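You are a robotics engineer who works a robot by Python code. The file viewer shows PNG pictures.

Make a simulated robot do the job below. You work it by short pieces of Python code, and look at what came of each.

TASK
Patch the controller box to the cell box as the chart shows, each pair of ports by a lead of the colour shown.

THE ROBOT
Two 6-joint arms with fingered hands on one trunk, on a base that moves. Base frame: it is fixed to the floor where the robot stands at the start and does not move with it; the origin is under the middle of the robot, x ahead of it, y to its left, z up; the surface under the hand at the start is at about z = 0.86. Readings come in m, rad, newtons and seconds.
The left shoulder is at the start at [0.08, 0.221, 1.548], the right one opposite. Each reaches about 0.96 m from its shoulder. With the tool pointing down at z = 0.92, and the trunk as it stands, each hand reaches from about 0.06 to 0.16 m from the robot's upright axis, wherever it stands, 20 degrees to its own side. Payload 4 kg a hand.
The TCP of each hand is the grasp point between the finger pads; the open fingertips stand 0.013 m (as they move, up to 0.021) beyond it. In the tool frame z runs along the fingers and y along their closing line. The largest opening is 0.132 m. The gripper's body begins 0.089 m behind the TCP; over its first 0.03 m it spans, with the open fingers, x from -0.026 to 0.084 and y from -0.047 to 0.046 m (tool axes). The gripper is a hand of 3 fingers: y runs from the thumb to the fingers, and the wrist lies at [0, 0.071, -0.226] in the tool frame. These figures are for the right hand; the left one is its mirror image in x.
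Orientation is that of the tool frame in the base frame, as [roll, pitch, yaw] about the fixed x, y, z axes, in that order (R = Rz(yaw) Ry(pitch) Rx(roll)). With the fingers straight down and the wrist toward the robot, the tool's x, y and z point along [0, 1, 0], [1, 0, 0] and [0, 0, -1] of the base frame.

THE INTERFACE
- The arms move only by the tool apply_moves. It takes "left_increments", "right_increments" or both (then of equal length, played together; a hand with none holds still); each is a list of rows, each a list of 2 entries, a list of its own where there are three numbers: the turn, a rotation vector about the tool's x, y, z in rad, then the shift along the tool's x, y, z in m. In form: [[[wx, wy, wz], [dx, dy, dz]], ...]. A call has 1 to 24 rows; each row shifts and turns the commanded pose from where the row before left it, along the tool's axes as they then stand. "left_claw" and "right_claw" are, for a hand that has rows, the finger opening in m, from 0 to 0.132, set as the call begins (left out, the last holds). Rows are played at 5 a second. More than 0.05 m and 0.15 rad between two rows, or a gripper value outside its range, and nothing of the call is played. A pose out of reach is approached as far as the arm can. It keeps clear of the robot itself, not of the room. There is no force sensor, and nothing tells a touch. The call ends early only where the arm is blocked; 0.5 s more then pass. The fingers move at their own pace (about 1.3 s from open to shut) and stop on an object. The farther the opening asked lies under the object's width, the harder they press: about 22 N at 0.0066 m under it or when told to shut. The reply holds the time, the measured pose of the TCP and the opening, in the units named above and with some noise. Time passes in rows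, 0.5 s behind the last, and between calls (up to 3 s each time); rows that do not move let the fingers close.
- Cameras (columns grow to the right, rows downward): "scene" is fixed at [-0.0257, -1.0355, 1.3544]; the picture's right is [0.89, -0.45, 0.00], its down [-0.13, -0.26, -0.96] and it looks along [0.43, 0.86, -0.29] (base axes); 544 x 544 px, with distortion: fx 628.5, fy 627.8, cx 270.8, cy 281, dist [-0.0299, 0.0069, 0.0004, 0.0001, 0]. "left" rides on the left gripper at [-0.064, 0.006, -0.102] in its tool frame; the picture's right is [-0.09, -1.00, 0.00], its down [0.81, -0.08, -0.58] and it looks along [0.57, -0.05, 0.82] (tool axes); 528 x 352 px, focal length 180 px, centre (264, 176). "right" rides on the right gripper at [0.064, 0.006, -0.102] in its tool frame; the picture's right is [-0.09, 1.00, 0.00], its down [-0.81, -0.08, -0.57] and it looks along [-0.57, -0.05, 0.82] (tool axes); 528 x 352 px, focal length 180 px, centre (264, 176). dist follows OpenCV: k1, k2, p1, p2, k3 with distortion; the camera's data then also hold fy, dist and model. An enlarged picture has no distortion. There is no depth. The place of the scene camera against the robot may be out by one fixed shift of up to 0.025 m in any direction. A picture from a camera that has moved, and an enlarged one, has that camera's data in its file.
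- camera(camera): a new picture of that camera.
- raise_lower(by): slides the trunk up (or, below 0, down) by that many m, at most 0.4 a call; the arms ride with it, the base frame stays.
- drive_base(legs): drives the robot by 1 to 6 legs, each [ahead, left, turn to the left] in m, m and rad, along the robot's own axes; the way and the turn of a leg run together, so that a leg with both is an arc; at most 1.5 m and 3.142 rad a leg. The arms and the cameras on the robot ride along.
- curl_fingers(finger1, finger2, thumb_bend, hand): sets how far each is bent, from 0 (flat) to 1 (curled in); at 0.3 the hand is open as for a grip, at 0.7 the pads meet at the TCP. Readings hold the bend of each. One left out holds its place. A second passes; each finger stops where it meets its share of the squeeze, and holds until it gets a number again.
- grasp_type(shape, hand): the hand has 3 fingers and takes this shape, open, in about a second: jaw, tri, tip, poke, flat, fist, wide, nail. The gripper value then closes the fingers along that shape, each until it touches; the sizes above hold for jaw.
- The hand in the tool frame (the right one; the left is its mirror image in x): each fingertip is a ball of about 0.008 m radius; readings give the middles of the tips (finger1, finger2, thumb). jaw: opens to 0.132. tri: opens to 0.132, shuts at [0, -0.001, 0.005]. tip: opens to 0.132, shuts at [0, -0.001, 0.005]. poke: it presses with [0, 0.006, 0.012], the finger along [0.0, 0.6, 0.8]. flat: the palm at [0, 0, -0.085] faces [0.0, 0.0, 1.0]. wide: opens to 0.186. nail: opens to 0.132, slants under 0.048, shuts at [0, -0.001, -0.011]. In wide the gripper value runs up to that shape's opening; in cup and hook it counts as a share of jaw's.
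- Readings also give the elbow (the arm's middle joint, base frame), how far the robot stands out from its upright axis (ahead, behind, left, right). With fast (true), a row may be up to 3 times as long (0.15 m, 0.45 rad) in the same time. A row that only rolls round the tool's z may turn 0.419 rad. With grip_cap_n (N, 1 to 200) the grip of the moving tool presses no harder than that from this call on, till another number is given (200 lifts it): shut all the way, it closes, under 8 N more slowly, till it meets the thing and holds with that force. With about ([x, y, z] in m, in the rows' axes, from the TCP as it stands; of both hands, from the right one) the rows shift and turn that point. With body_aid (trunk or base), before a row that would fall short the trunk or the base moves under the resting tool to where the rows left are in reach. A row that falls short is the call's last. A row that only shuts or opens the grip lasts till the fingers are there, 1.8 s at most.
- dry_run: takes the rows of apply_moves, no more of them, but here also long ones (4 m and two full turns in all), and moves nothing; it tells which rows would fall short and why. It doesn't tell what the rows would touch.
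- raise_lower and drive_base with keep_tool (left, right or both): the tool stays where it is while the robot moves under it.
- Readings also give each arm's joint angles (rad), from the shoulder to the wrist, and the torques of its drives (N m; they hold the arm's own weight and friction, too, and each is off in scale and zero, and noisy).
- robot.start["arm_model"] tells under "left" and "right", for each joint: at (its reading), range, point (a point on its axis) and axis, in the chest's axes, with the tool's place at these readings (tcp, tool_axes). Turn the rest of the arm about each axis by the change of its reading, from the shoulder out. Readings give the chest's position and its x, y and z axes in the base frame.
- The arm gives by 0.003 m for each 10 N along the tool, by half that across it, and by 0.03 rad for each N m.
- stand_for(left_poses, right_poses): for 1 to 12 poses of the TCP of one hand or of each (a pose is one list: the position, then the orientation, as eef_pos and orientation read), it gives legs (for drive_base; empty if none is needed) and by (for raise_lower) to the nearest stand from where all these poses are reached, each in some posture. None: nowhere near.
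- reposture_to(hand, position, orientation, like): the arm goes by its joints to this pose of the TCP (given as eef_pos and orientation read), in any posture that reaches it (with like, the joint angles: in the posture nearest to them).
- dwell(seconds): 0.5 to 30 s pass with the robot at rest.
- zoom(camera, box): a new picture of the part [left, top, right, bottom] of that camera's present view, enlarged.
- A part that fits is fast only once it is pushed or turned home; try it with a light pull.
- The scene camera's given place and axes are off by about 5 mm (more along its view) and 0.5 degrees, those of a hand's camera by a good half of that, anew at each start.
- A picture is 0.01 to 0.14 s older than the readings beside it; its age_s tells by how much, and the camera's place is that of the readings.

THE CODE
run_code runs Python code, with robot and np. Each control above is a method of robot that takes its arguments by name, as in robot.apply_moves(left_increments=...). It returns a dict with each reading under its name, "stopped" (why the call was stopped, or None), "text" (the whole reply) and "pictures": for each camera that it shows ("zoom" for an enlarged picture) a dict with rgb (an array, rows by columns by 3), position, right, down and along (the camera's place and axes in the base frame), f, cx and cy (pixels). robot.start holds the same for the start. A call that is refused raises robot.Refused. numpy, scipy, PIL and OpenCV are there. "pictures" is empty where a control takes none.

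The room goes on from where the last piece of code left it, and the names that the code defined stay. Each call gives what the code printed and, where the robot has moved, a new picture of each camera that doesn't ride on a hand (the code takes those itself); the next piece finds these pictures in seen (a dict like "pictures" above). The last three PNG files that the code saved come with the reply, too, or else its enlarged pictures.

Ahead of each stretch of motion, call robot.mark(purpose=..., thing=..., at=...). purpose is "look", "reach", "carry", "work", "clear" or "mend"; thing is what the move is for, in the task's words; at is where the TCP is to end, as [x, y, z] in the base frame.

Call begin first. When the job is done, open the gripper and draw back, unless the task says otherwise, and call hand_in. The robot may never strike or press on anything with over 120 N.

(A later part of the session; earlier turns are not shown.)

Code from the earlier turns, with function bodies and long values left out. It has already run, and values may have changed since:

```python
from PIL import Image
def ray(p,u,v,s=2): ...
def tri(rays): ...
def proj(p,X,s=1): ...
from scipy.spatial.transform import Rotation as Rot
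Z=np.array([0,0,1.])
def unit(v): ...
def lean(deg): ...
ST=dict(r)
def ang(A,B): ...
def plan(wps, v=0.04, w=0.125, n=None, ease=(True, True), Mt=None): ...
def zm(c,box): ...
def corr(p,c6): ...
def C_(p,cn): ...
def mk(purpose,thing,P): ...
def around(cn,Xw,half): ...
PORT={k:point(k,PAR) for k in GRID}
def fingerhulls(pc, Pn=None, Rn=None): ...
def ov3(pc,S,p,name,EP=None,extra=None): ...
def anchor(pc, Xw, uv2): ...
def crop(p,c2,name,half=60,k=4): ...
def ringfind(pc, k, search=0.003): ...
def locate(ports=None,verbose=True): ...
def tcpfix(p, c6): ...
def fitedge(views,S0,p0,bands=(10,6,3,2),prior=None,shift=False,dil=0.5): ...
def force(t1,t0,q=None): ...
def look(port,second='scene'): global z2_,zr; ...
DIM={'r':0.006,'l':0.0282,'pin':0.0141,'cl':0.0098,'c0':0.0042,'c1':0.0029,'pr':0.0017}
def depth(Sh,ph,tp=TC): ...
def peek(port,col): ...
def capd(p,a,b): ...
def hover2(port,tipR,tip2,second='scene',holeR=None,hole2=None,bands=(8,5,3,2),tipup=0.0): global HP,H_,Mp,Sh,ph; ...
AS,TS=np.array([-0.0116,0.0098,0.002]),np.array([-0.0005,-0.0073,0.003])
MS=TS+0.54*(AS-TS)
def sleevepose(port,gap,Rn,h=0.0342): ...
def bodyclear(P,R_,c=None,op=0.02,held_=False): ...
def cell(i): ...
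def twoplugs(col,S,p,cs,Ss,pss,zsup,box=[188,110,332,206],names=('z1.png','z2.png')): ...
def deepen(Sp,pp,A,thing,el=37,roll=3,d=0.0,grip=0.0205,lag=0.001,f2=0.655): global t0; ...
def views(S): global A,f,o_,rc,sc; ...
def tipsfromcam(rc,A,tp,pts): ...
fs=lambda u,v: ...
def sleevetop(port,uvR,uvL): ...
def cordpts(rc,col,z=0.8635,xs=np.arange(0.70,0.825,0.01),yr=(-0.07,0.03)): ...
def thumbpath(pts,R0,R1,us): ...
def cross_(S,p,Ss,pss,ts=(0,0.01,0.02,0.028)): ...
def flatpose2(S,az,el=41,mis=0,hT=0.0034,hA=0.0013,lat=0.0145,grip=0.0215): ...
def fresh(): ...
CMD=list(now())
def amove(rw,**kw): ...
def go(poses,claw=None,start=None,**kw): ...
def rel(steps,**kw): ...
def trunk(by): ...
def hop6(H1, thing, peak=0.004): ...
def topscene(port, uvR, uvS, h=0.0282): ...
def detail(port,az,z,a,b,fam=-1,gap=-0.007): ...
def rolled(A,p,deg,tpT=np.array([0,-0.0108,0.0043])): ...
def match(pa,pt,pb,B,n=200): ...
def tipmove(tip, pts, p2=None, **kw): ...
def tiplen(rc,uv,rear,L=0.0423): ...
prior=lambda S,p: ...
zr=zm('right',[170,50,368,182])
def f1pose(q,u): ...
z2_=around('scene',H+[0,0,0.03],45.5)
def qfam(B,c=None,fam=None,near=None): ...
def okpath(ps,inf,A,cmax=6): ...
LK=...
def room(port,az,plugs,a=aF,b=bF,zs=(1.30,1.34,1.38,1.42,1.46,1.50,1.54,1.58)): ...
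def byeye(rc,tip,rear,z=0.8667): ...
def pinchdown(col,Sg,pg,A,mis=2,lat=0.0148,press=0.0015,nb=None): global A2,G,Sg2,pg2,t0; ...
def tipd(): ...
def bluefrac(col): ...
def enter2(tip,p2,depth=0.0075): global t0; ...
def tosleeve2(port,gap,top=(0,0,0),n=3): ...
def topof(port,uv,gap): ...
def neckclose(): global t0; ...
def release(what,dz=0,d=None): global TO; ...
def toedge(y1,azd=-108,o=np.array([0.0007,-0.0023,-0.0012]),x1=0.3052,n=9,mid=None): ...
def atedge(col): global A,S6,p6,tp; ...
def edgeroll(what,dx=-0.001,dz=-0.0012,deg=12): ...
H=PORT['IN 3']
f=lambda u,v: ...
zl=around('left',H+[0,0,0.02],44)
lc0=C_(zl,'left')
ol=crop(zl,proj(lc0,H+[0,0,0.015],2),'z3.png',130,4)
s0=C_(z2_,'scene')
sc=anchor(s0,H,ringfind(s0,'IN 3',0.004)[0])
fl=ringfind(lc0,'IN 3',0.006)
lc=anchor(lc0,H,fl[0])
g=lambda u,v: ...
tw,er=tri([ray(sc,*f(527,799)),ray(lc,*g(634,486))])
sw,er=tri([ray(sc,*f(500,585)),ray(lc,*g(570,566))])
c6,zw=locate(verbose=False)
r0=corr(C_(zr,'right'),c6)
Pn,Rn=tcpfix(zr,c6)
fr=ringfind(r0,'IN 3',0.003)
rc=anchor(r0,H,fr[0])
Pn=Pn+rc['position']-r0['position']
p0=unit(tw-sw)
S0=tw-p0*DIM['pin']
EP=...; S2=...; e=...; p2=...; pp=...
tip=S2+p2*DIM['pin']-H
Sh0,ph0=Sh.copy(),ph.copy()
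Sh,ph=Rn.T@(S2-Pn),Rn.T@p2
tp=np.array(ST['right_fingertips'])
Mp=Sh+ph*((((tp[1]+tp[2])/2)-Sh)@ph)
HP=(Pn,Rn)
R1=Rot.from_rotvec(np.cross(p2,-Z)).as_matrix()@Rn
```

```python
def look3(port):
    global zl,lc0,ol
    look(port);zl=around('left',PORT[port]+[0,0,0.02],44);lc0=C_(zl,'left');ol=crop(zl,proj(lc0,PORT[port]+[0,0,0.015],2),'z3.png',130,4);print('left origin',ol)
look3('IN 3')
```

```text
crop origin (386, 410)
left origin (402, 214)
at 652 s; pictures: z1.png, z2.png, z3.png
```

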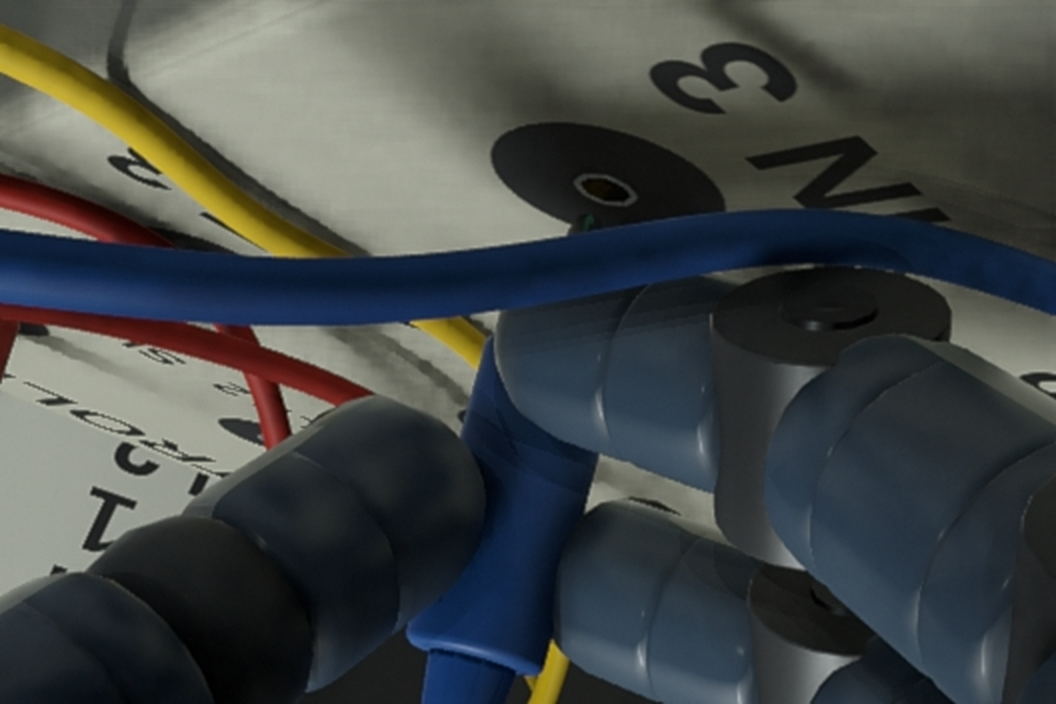

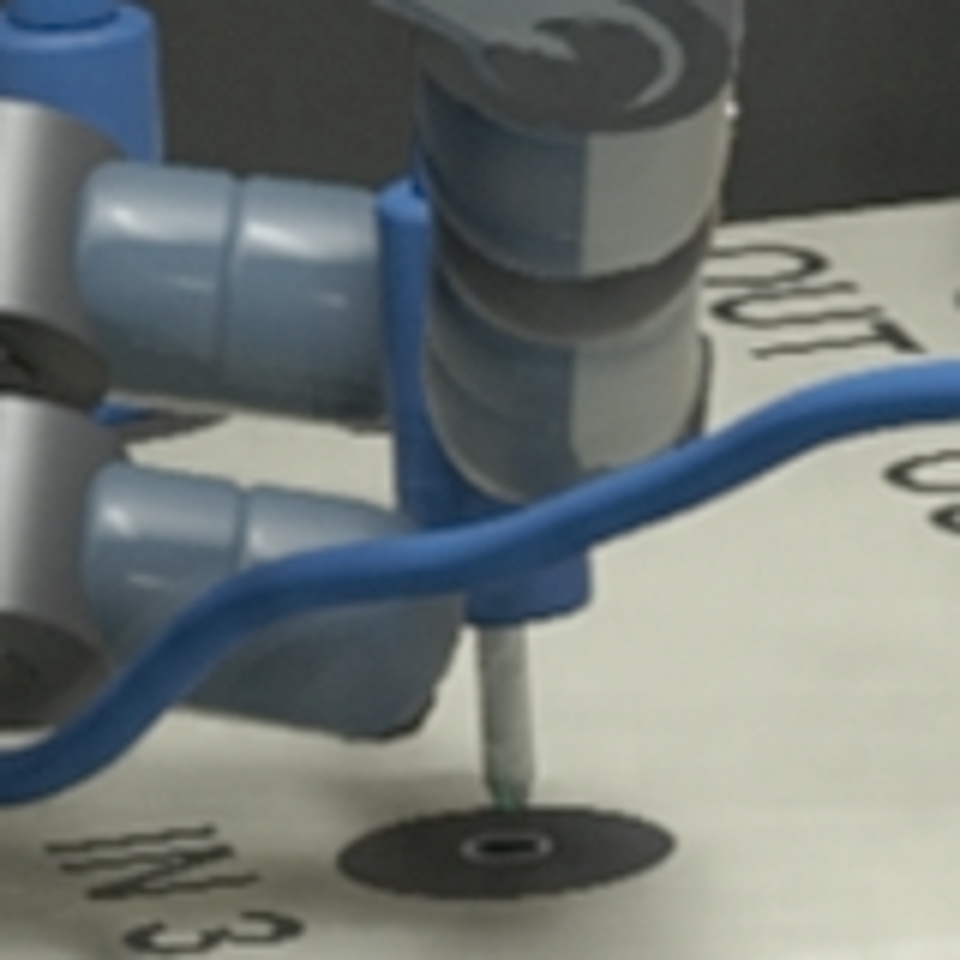

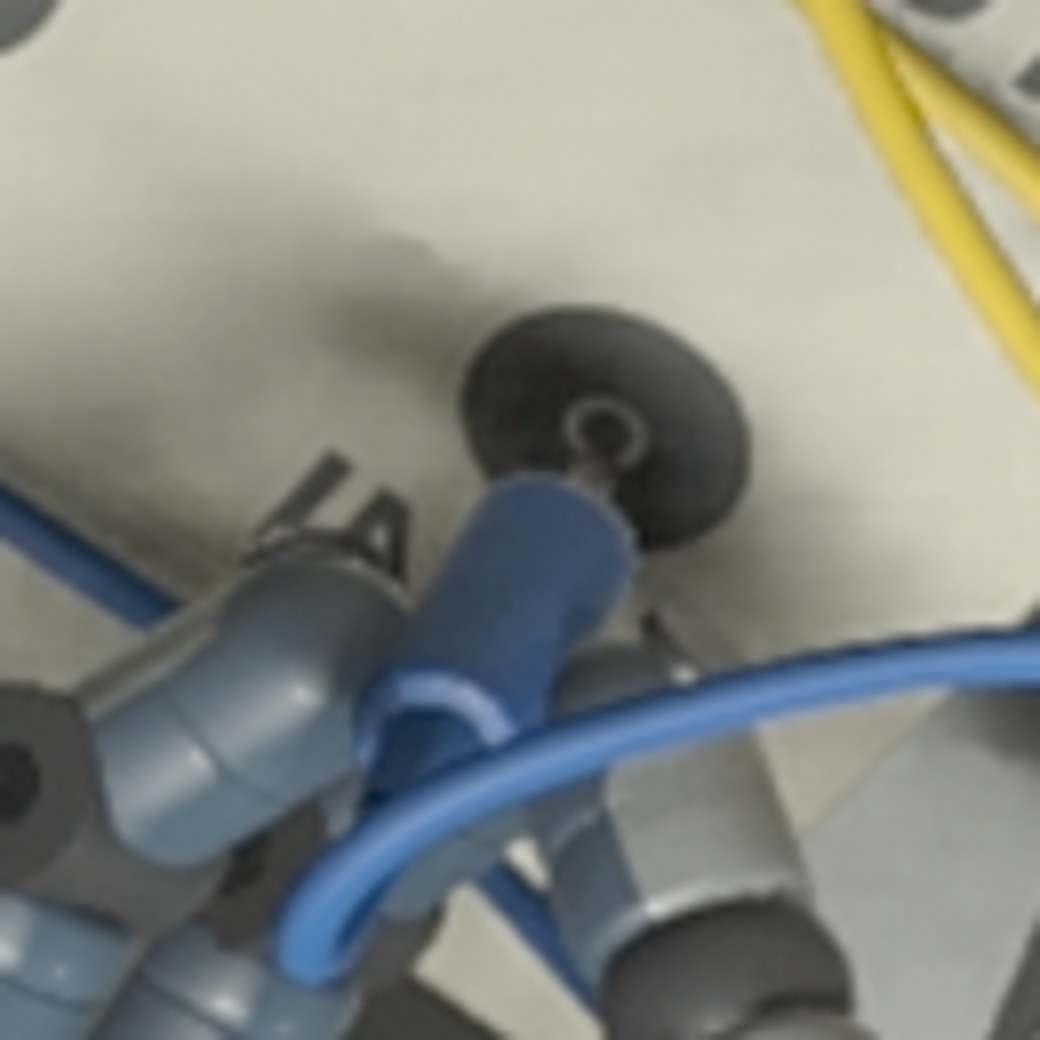

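```python
tip,p2=hover2('IN 3',(589,213),f(509,812))
```

```text
ports ['FAN', 'BELT L', 'IN 3'] [-0.0014 -0.0004  0.0004  0.0002 -0.0003  0.0005] res 0.4
tip by eye [ 0.1793 -0.9573  2.9985] 0.1
tip [ 0.1842 -0.8398  2.9953] p [-0.0209 -0.0376 -0.9991] fit 0.26 [[19, 4, 4], [13, 5, 34]] d,grip,angle [ 2.7 18.3 51.1] finger 1 over shoulder -7.5
at 652 s; pictures: z1.png, z2.png
```

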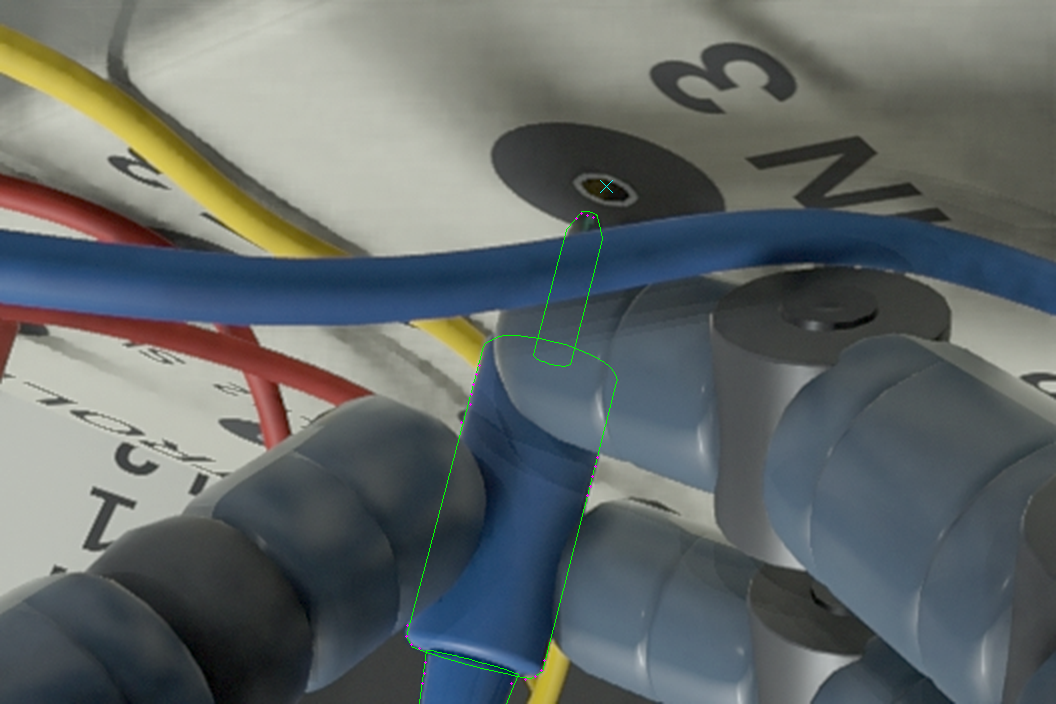

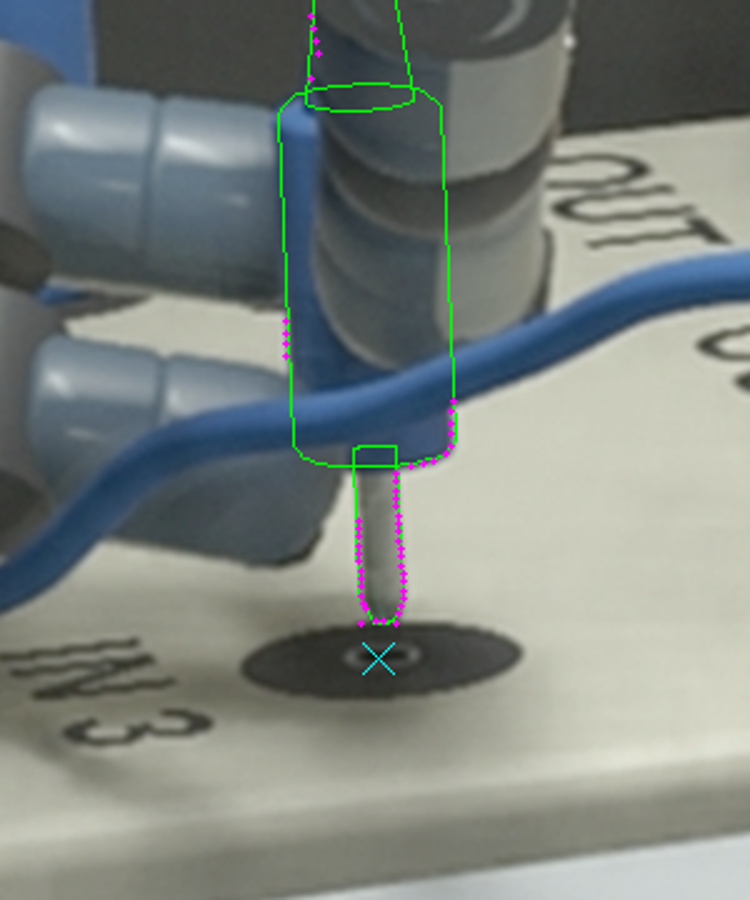

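```python
enter2(tip,p2*[0.6,0.6,1]/np.linalg.norm(p2*[0.6,0.6,1]),0.0072)
```

```text
t 653.9 err [ 0.4 -0.8 -1.4] to CMD [ 0.4 -0.8 -1.4] [-0.003 -0.002 -0.002] cz 1.5407
[[0.012, 0.009, 0.0047], [-0.0121, 0.0077, 0.0016], [-0.0007, -0.0137, 0.0036]] [ 1.3492 -0.3916 -2.803 ]
at 654 s; pictures: scene
```

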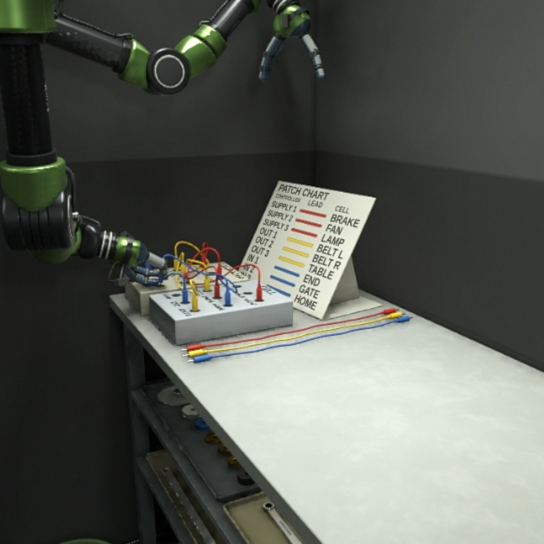

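```python
g=peek('IN 3','blue');lz=around('left',H+[0,0,0.02],44);ol=crop(lz,proj(C_(lz,'left'),H+[0,0,0.02],2),'z3.png',160,3)
```

```text
gap by scene [10.6, 10.1, 10.3] ring 0.78
at 654 s; pictures: z1.png, z2.png, z3.png
```

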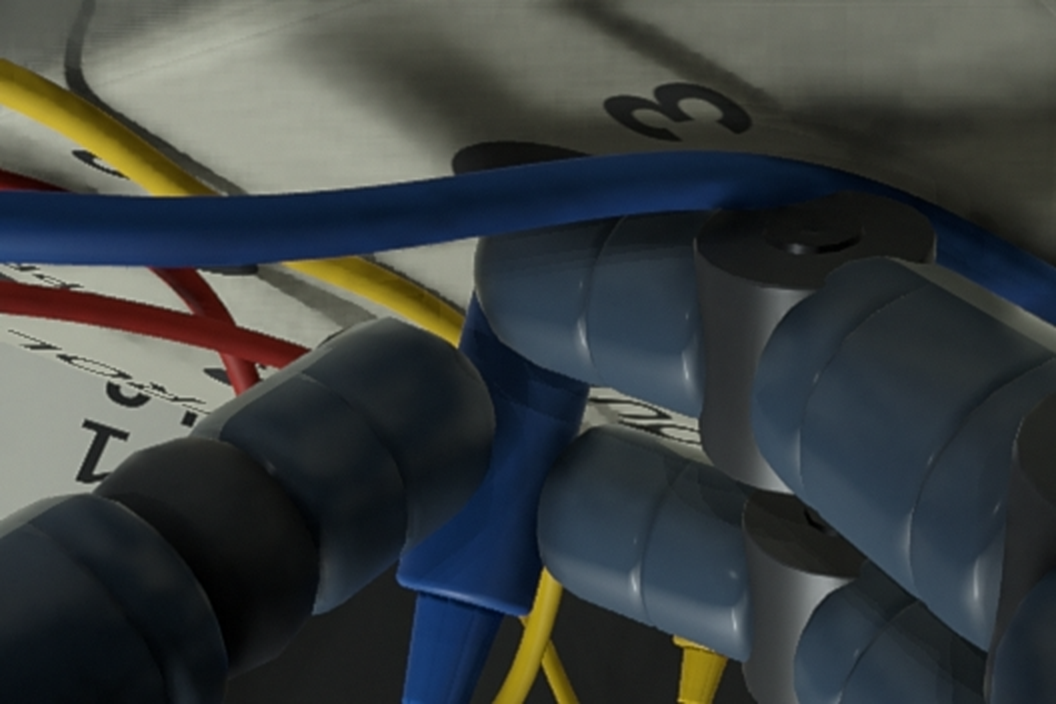

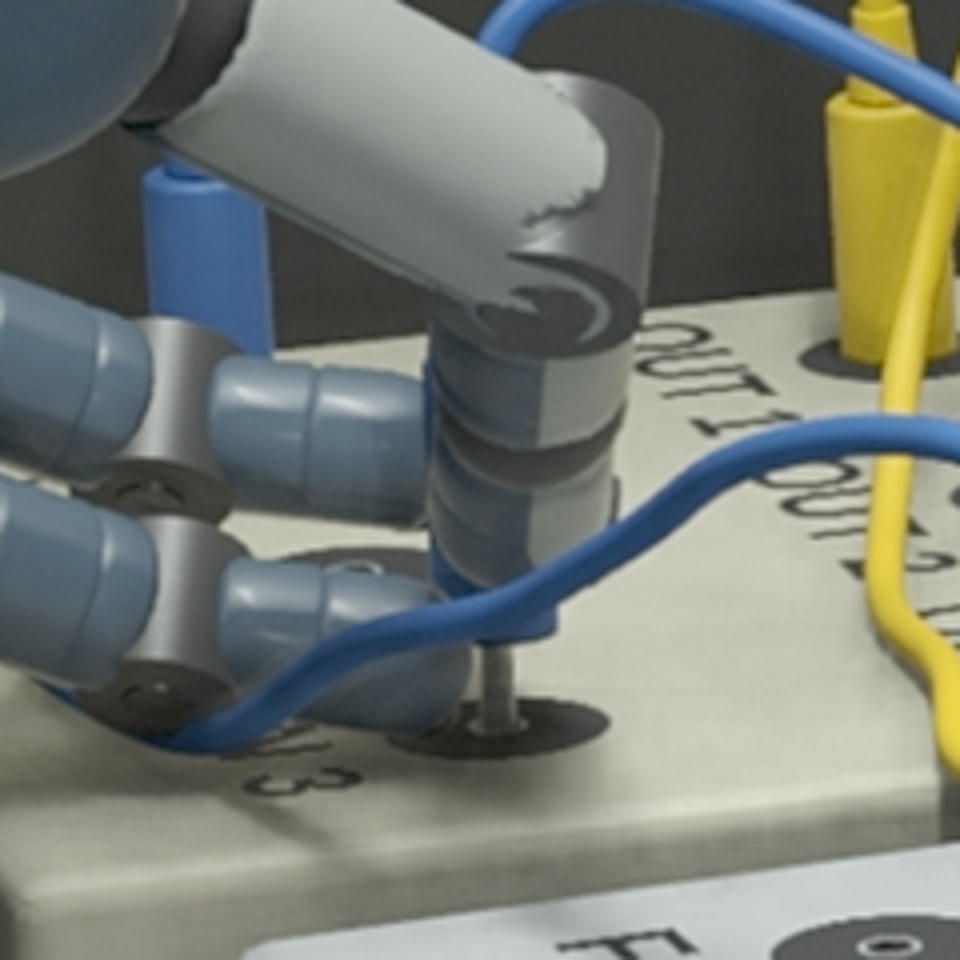

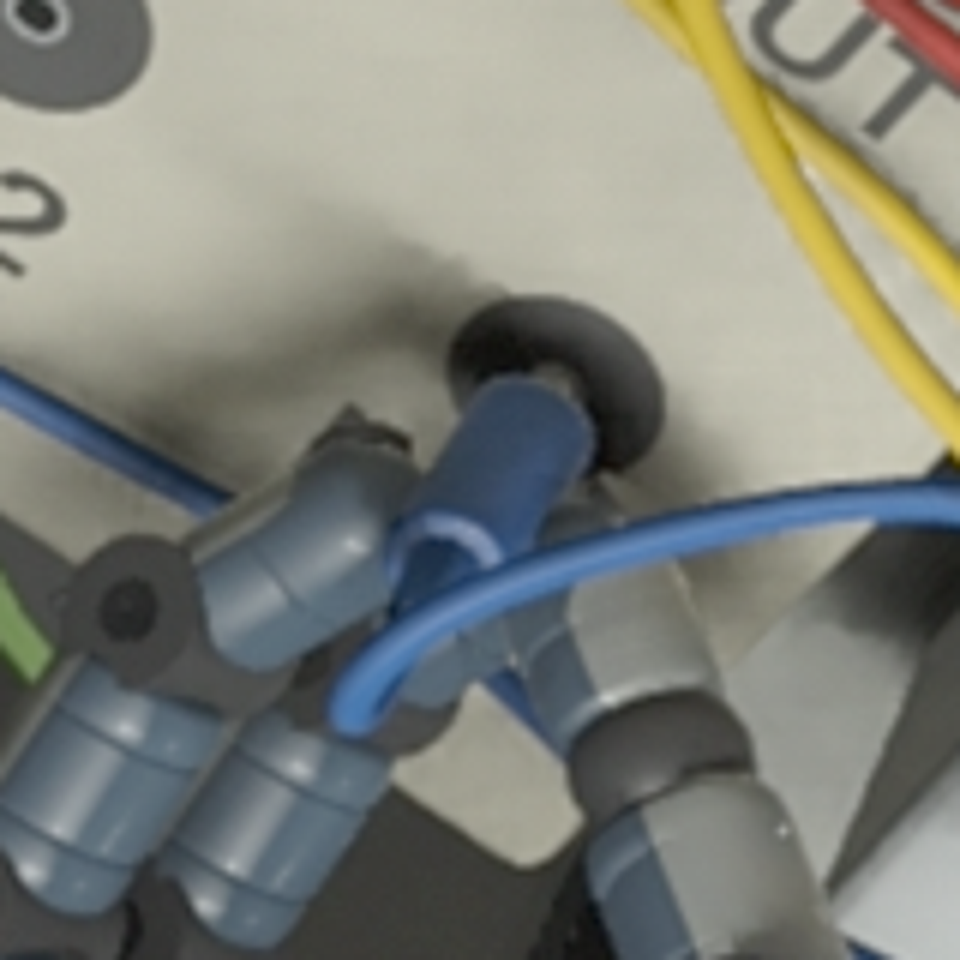

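```python
def standfit(port,gap,p0=-Z,show=True,bands=(8,5,3,2)):
    global Sh,ph,Mp,HP
    H=PORT[port];zr_=zm('right',[200,105,332,200]);zs_=around('scene',H+[0,0,0.03],45.5);zl_=around('left',H+[0,0,0.02],44)
    c6,zw=locate(verbose=False);r0=corr(C_(zr_,'right'),c6);Pn,Rn=tcpfix(zr_,c6);fr=ringfind(r0,port,0.002)
    if fr and fr[1]>0.6: rc=anchor(r0,H,fr[0]);Pn=Pn+rc['position']-r0['position']
    else: rc=r0
    s0=C_(zs_,'scene');sc=anchor(s0,H,ringfind(s0,port,0.004)[0]);l0=C_(zl_,'left');fl=ringfind(l0,port,0.006);lc=anchor(l0,H,fl[0])
    S0=H-unit(p0)*gap
    def prior(S,p): X=S+p*((H[2]-0.001-S[2])/p[2]);return (X-H)[:2]/0.0002
    S2,p2,EP,e,sh,pp=fitedge([(rc,fingerhulls(rc,Pn,Rn),1),(sc,fingerhulls(sc,Pn,Rn),1),(lc,fingerhulls(lc,Pn,Rn),1)],S0,unit(p0),bands=bands,prior=prior,shift=0.0004)
    tp=np.array(ST['right_fingertips']);Sh,ph=Rn.T@(S2-Pn),Rn.T@p2;Mp=Sh+ph*((((tp[1]+tp[2])/2)-Sh)@ph);HP=(Pn,Rn)
    print('rings',fr and round(fr[1],2),round(fl[1],2),'shoulder',np.round((S2-H)*1e3,1),'p',p2,'fit %.2f'%e,[[len(a) for j,a in ep] for ep in EP],np.round(depth(Sh,ph,tp),1));print(np.round((Pn+tp@Rn.T-H)*1e3,1).tolist())
    for i,nm in enumerate(('z1.png','z2.png','z3.png')):
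        ov3(pp[i],S2,p2,nm,EP[i],extra=H)
        if i: c=proj(pp[i],S2,2);w=150 if i==1 else 90;Image.open(nm).crop((int(c[0]-w),int(c[1]-w*1.4),int(c[0]+w),int(c[1]+w*1.0))).resize((750,900),Image.BICUBIC).save(nm)
    return S2,p2
S2,p2=standfit('IN 3',0.0103)
```

```text
rings 0.32 0.78 shoulder [ 0.3  0.9 10.3] p [-0.0245 -0.0679 -0.9974] fit 0.56 [[12, 19, 4], [16, 5, 34], [34, 0, 15]] [ 5.1 19.4 53.4]
[[-13.8, -7.1, 12.1], [-7.2, 6.3, 31.3], [4.3, -15.1, 29.0]]
at 654 s; pictures: z1.png, z2.png, z3.png
```

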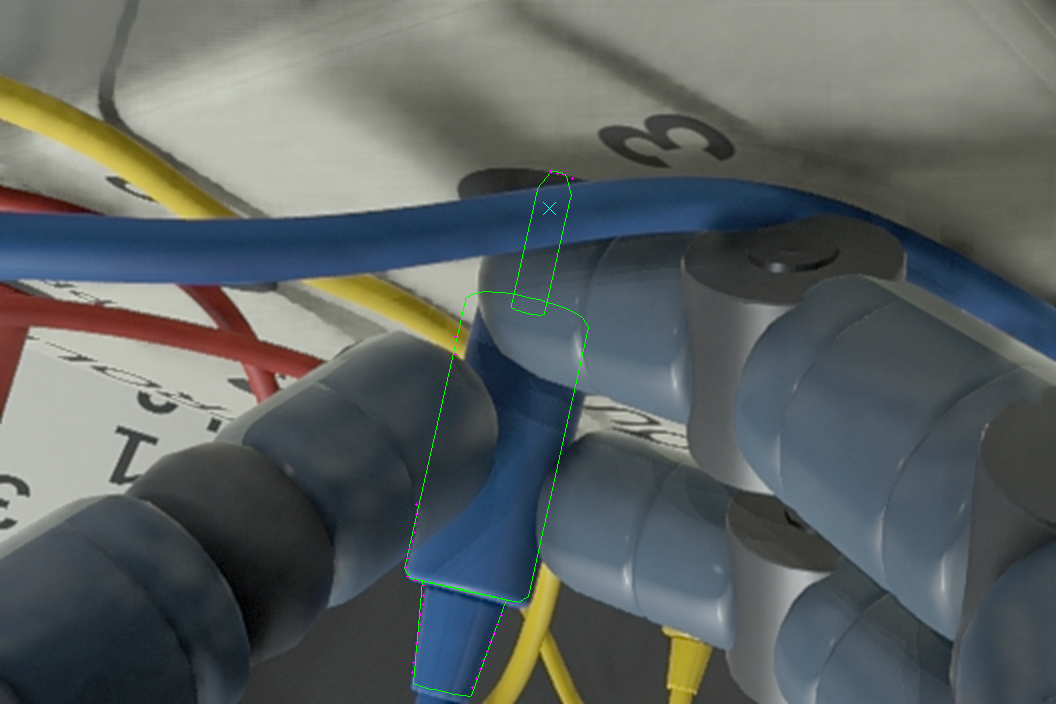

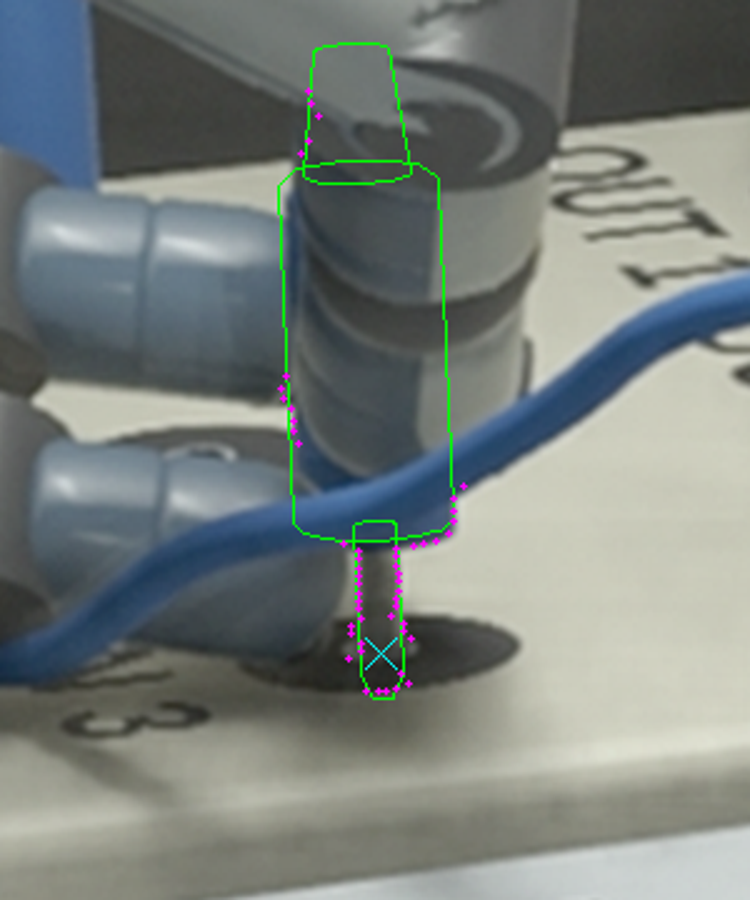

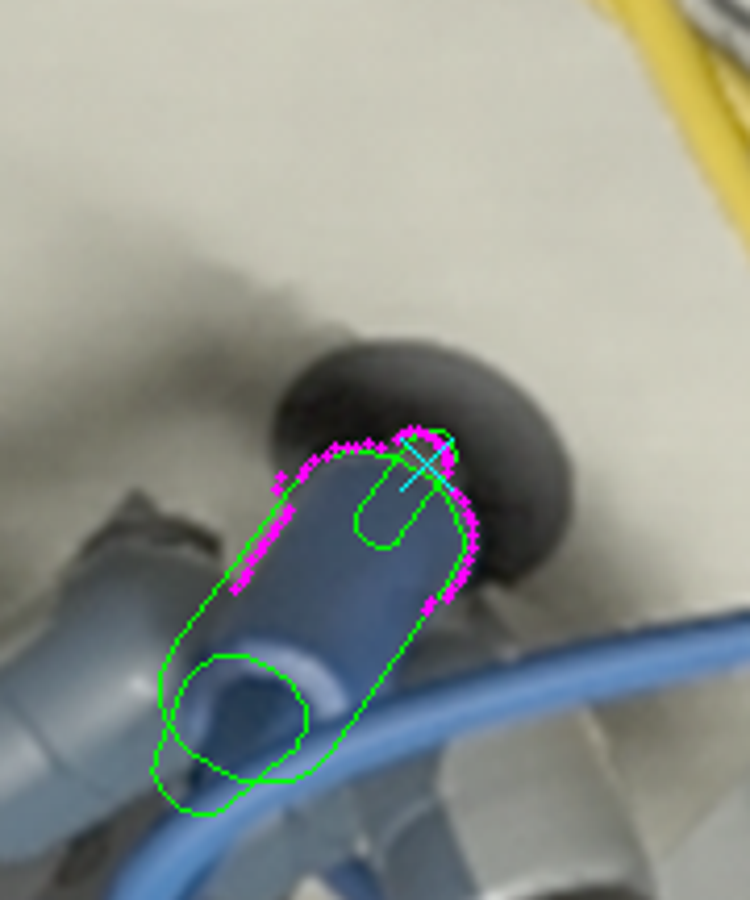

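```python
Pn,Rn=HP;tp=np.array(ST['right_fingertips']);u=unit(Rn@(tp[2]-tp[1]));L=unit(np.cross(u,Z));L*=np.sign(L@lean(-150));w=np.cross(L,Z);print(u,L,w)
Mt_=Mp+0.4*((tp[1]+tp[2])/2-Mp);P,R_=CMD;M0=P+R_@Mt_;ps=[];t0=ST['right_joint torques']
for d,a in[((-0.4,-1.2,0),2.5),((-0.6,-1.8,-1.2),5.5),((-0.6,-1.8,-2.6),7.5),((-0.6,-1.8,-3.8),8)]:
    R1=Rot.from_rotvec(w*np.radians(a)).as_matrix()@R_;ps.append((M0+np.array(d)/1e3-R1@Mt_,R1))
print(np.degrees(ang(sleevepose('IN 3',0.01,R_)[1],R_)),np.degrees(ang(sleevepose('IN 3',0.01,R1)[1],R1)))
go(ps);print(ST['right_fingertips'],force(ST['right_joint torques'],t0))
```

```text
[ 0.4705 -0.8773 -0.0951] [-0.8813 -0.4726  0.    ] [-0.4726  0.8813  0.    ]
6.826347880225548 6.126312707861319
t 655.9 err [ 0.2 -1.7 -1.2] to CMD [ 0.2 -1.7 -1.2] [-0.    -0.004  0.001] cz 1.5401
[[0.012, 0.009, 0.0047], [-0.0121, 0.0077, 0.0016], [-0.0003, -0.0204, 0.0064]] [ 3.2932 -0.35   -0.2394]
at 656 s; pictures: scene
```

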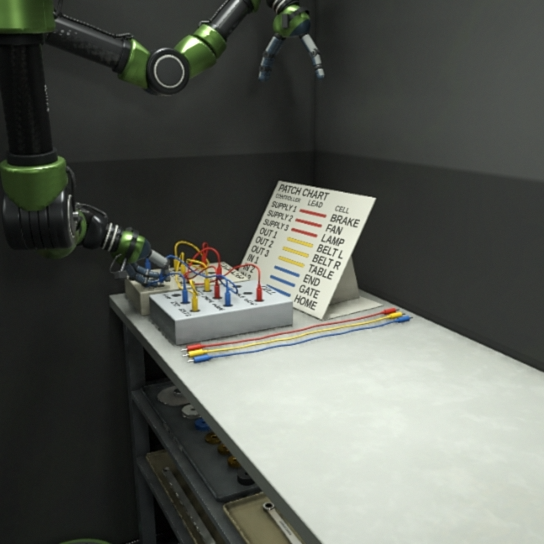

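```python
g=peek('IN 3','blue');lz=around('left',H+[0,0,0.02],44);ol=crop(lz,proj(C_(lz,'left'),H+[0,0,0.02],2),'z3.png',160,3)
```

```text
gap by scene [11.3, 10.5, 9.3] ring 0.62
at 656 s; pictures: z1.png, z2.png, z3.png
```

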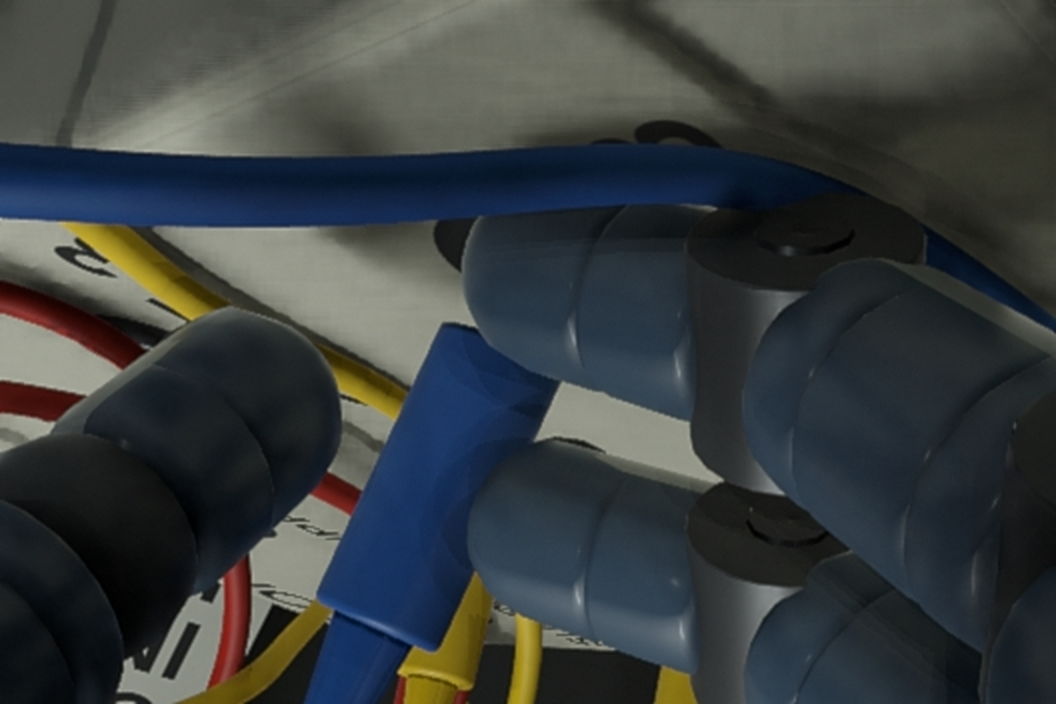

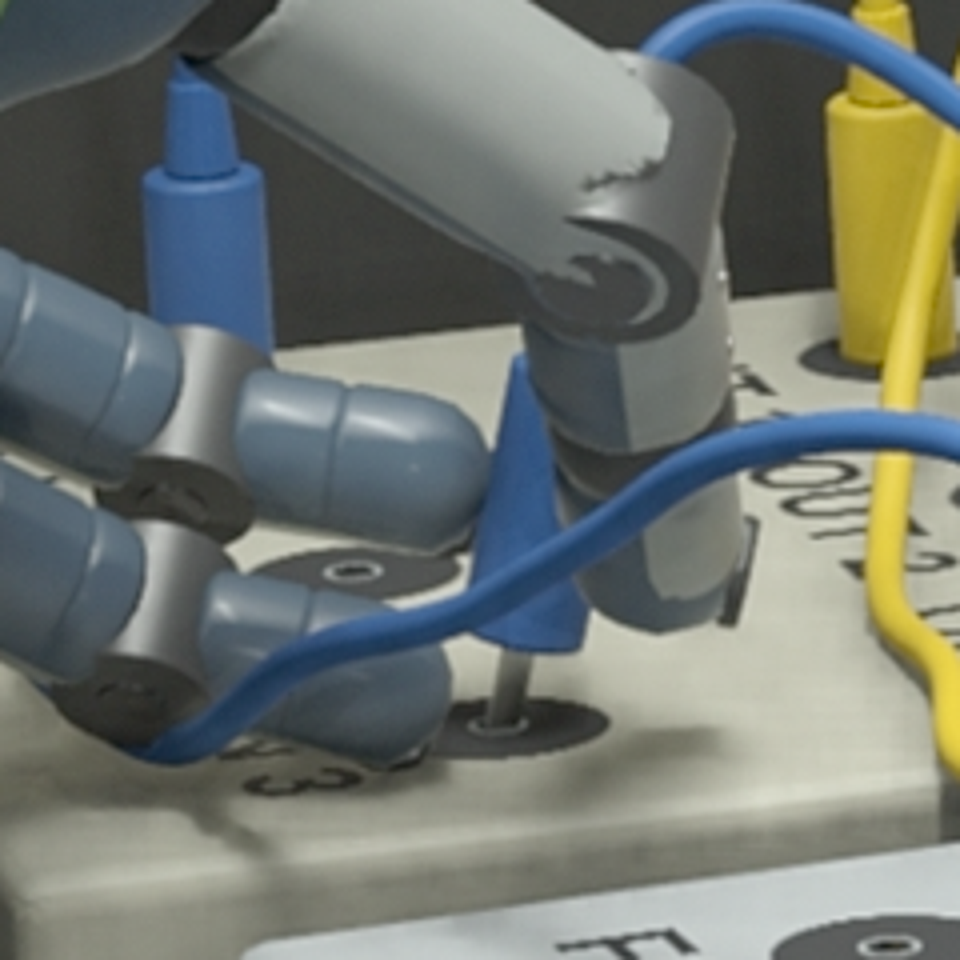

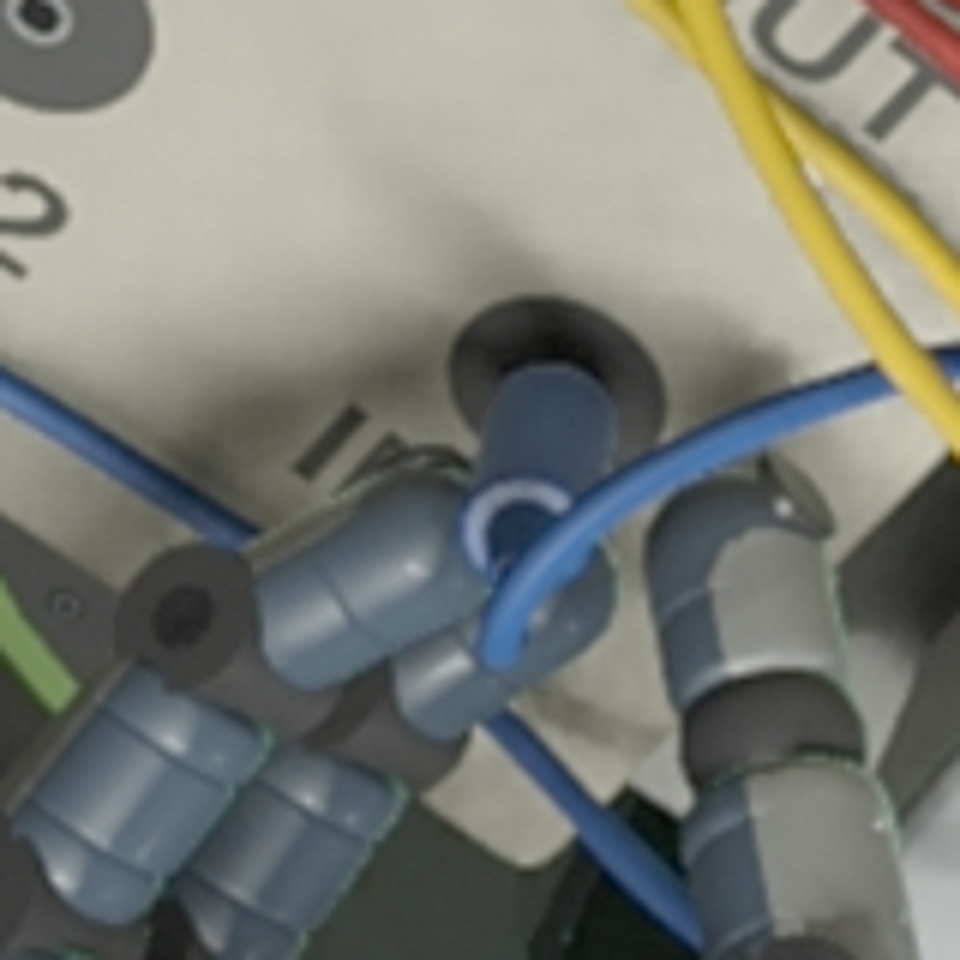

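```python
S2,p2=standfit('IN 3',0.0103,p0=unit([-0.2,0.08,-1]))
print(MS,AS,TS); print(ST['right_bend'])
```

```text
rings 0.24 0.85 shoulder [ 2.5 -0.1  9.4] p [-0.2446  0.0472 -0.9685] fit 0.28 [[52, 16, 0], [39, 3, 30], [42, 0, 0]] [ 8.1 15.7 54.3]
[[-16.1, -9.9, 9.4], [-7.2, 4.6, 26.8], [10.1, -20.7, 24.0]]
[-0.0065  0.0019  0.0025] [-0.0116  0.0098  0.002 ] [-0.0005 -0.0073  0.003 ]
[0.7, 0.71, 0.66]
at 656 s; pictures: z1.png, z2.png, z3.png
```

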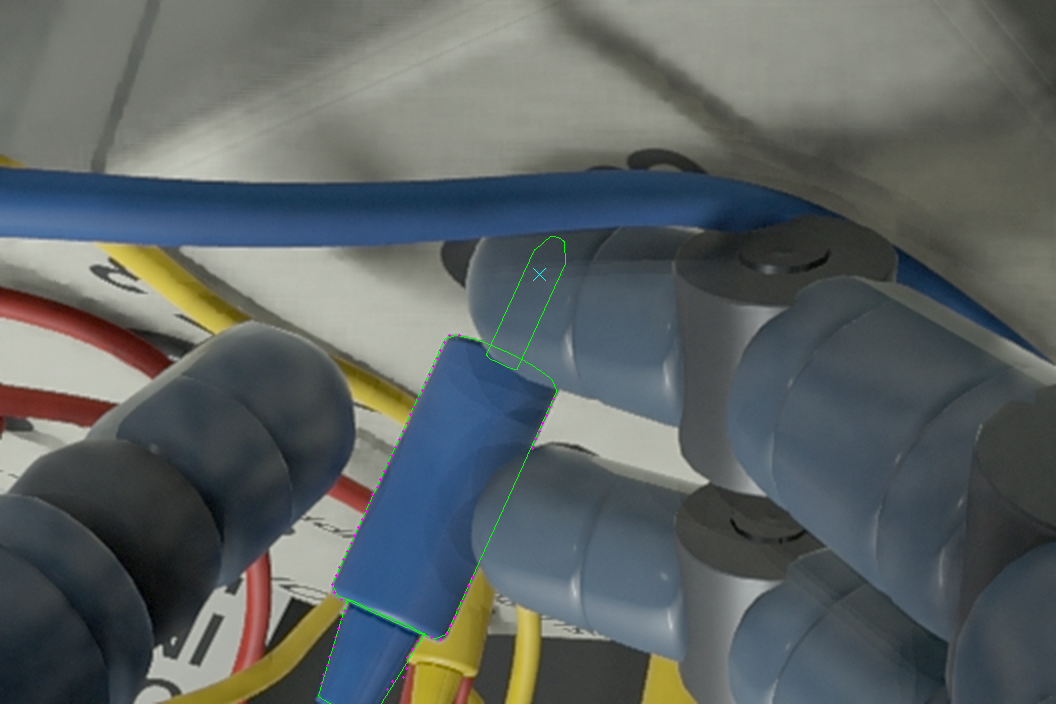

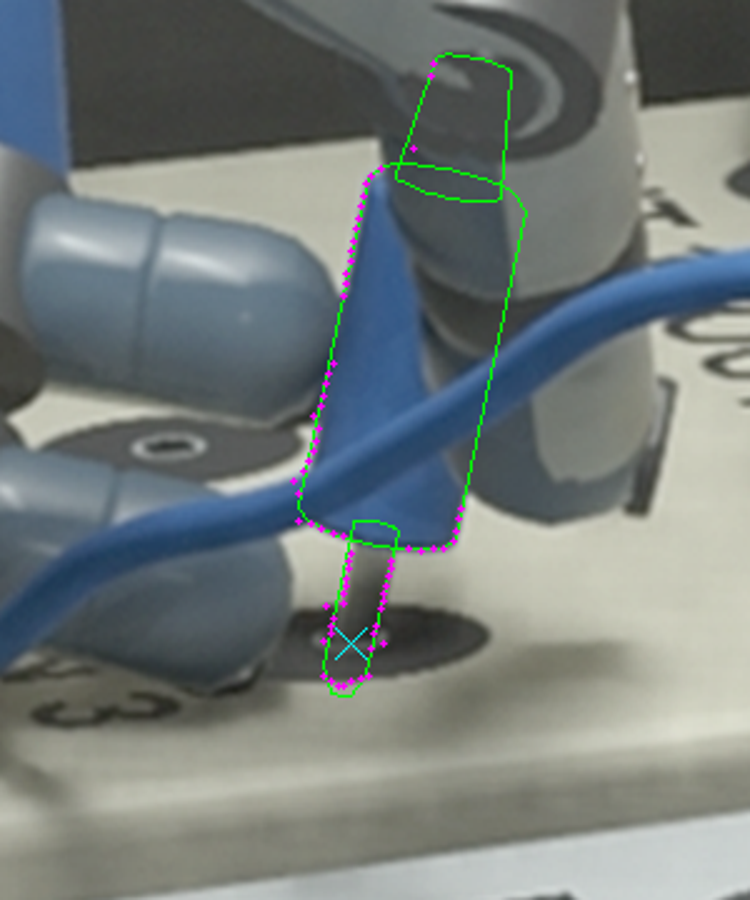

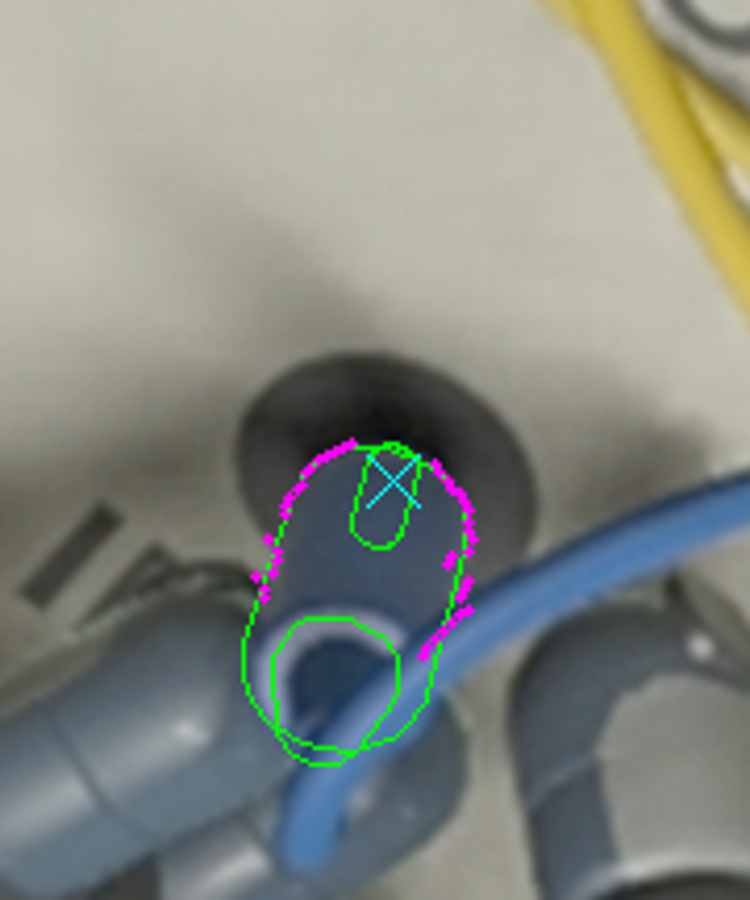

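```python
Pn,Rn=HP;Q_=Rot.from_rotvec(unit(np.cross(-Z,p2))*np.arccos(-p2[2])).as_matrix();piv=H-Z*0.001
Bs=sleevepose('IN 3',0.0100+0.0025,Rn);Bt=(piv+Q_@(Bs[0]-piv),Q_@Bs[1]);print('turn',np.degrees(ang(Rn,Bt[1])),np.degrees(ang(Rn,Bs[1])),(Bt[0]+Bt[1]@MS-H)*1e3,(Pn+Rn@MS-H)*1e3)
tO=np.array([[0.012,0.0205,0.005],[-0.012,0.0205,0.005],[0,-0.021,0.004]])
def pclear(P,R_,tp,S,p):
    X=P+np.array(tp)@R_.T;a=capd(X,S-p*0.003,S-p*0.0252)-0.006-0.008;b=capd(X,S-p*0.028,S-p*0.038)-0.004-0.008;return np.round(np.minimum(a,b)*1e3,1).tolist(),np.round((X[0,2]-H[2])*1e3-8,1)
pp_=plan([(Pn,Rn),Bt],Mt=MS,n=5)
print(pclear(Pn,Rn,ST['right_fingertips'],S2,p2),pclear(Pn,Rn,tO,S2,p2))
for q in pp_: print(pclear(*q,tO,S2,p2))
F=sleevepose('IN 3',0,Bs[1]);print(np.round((F[0]+np.array([c for c,_ in LK])@F[1].T-H)*1e3,1).tolist(),bodyclear(*F),bodyclear(*Bt))
```

```text
turn 12.153692743678446 6.113873168755124 [11.6657 -2.2494 45.1968] [-5.027  -2.7655 24.3527]
([7.8, 0.7, 6.2], np.float64(1.4)) ([13.8, 9.7, 7.3], np.float64(-2.1))
([11.9, 8.9, 7.3], np.float64(0.6))
([8.7, 7.4, 7.5], np.float64(6.4))
([6.3, 5.7, 9.8], np.float64(14.3))
([4.7, 4.9, 11.4], np.float64(20.2))
([3.9, 5.2, 12.2], np.float64(23.0))
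[[-18.3, -0.9, 14.8], [-38.0, 7.0, 18.1], [-54.1, 7.3, 28.8], [-68.1, 4.0, 42.8], [-22.7, 18.9, 34.8], [-54.1, 17.2, 58.8]] ([-1.27, 0.05, 0.0, 1.41, -1.25, -1.49, -0.84], 0.51, {'ctrl': 6, 'cables': -2}) ([-1.14, 0.05, 0.0, 1.56, -0.98, -1.46, -1.08], 0.55, {'ctrl': 21, 'cables': 9})
at 656 s; pictures: none, as the robot has not moved
```

```python
Bc=(CMD[0]+Bt[0]-Pn,Bt[1]@Rn.T@CMD[1]);mk('mend','blue plug in IN 3 (regrip at its neck)',Bc[0])
go(plan([tuple(CMD),Bc],Mt=MS,n=4),claw=0.024,grip_cap_n=200);print(ST['right_fingertips'])
```

```text
t 657.3 err [ 0.3 -2.1 -1.1] to CMD [ 0.3 -2.1 -1.1] [ 0.    -0.003 -0.002] cz 1.5403
[[0.0121, 0.0215, 0.0053], [-0.0117, 0.0202, 0.005], [-0.0001, -0.0206, 0.0048]]
at 657 s; pictures: scene
```

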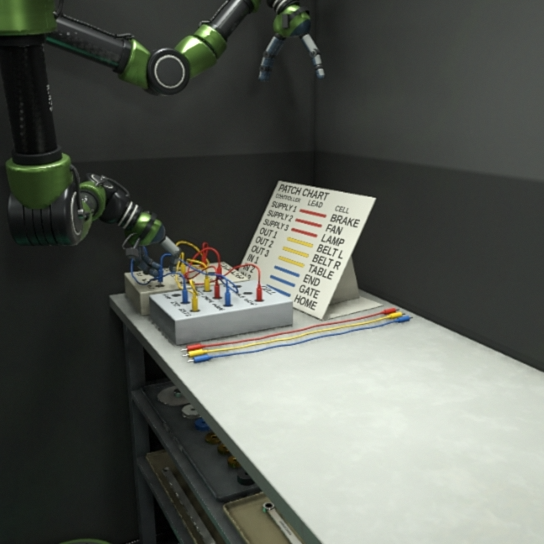

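```python
S2,p2=standfit('IN 3',0.0103,p0=p2);Pn,Rn=HP
def neckoff(S,p,Pn,Rn,h=0.0342):
    dv=S-p*h-Pn-Rn@MS;u=unit(Rn@(AS-TS));n=unit(np.cross(u,-p));print('to go: along %.1f across %.1f up %.1f'%(dv@u*1e3,dv@n*1e3,-dv@p*1e3),'line tilt %.1f'%np.degrees(np.arcsin(-u@p)));return dv,u,n
dv,u,n=neckoff(S2,p2,Pn,Rn)
```

```text
rings 0.8 0.83 shoulder [ 2.3 -0.1  9.8] p [-0.2353  0.0304 -0.9714] fit 0.60 [[16, 6, 22], [33, 4, 29], [57, 0, 0]] [-2.5 34.5 42. ]
[[-9.9, -2.6, 29.4], [3.2, 13.4, 41.3], [27.3, -21.5, 42.8]]
to go: along 2.4 across -1.4 up -1.7 line tilt 2.5
at 657 s; pictures: z1.png, z2.png, z3.png
```

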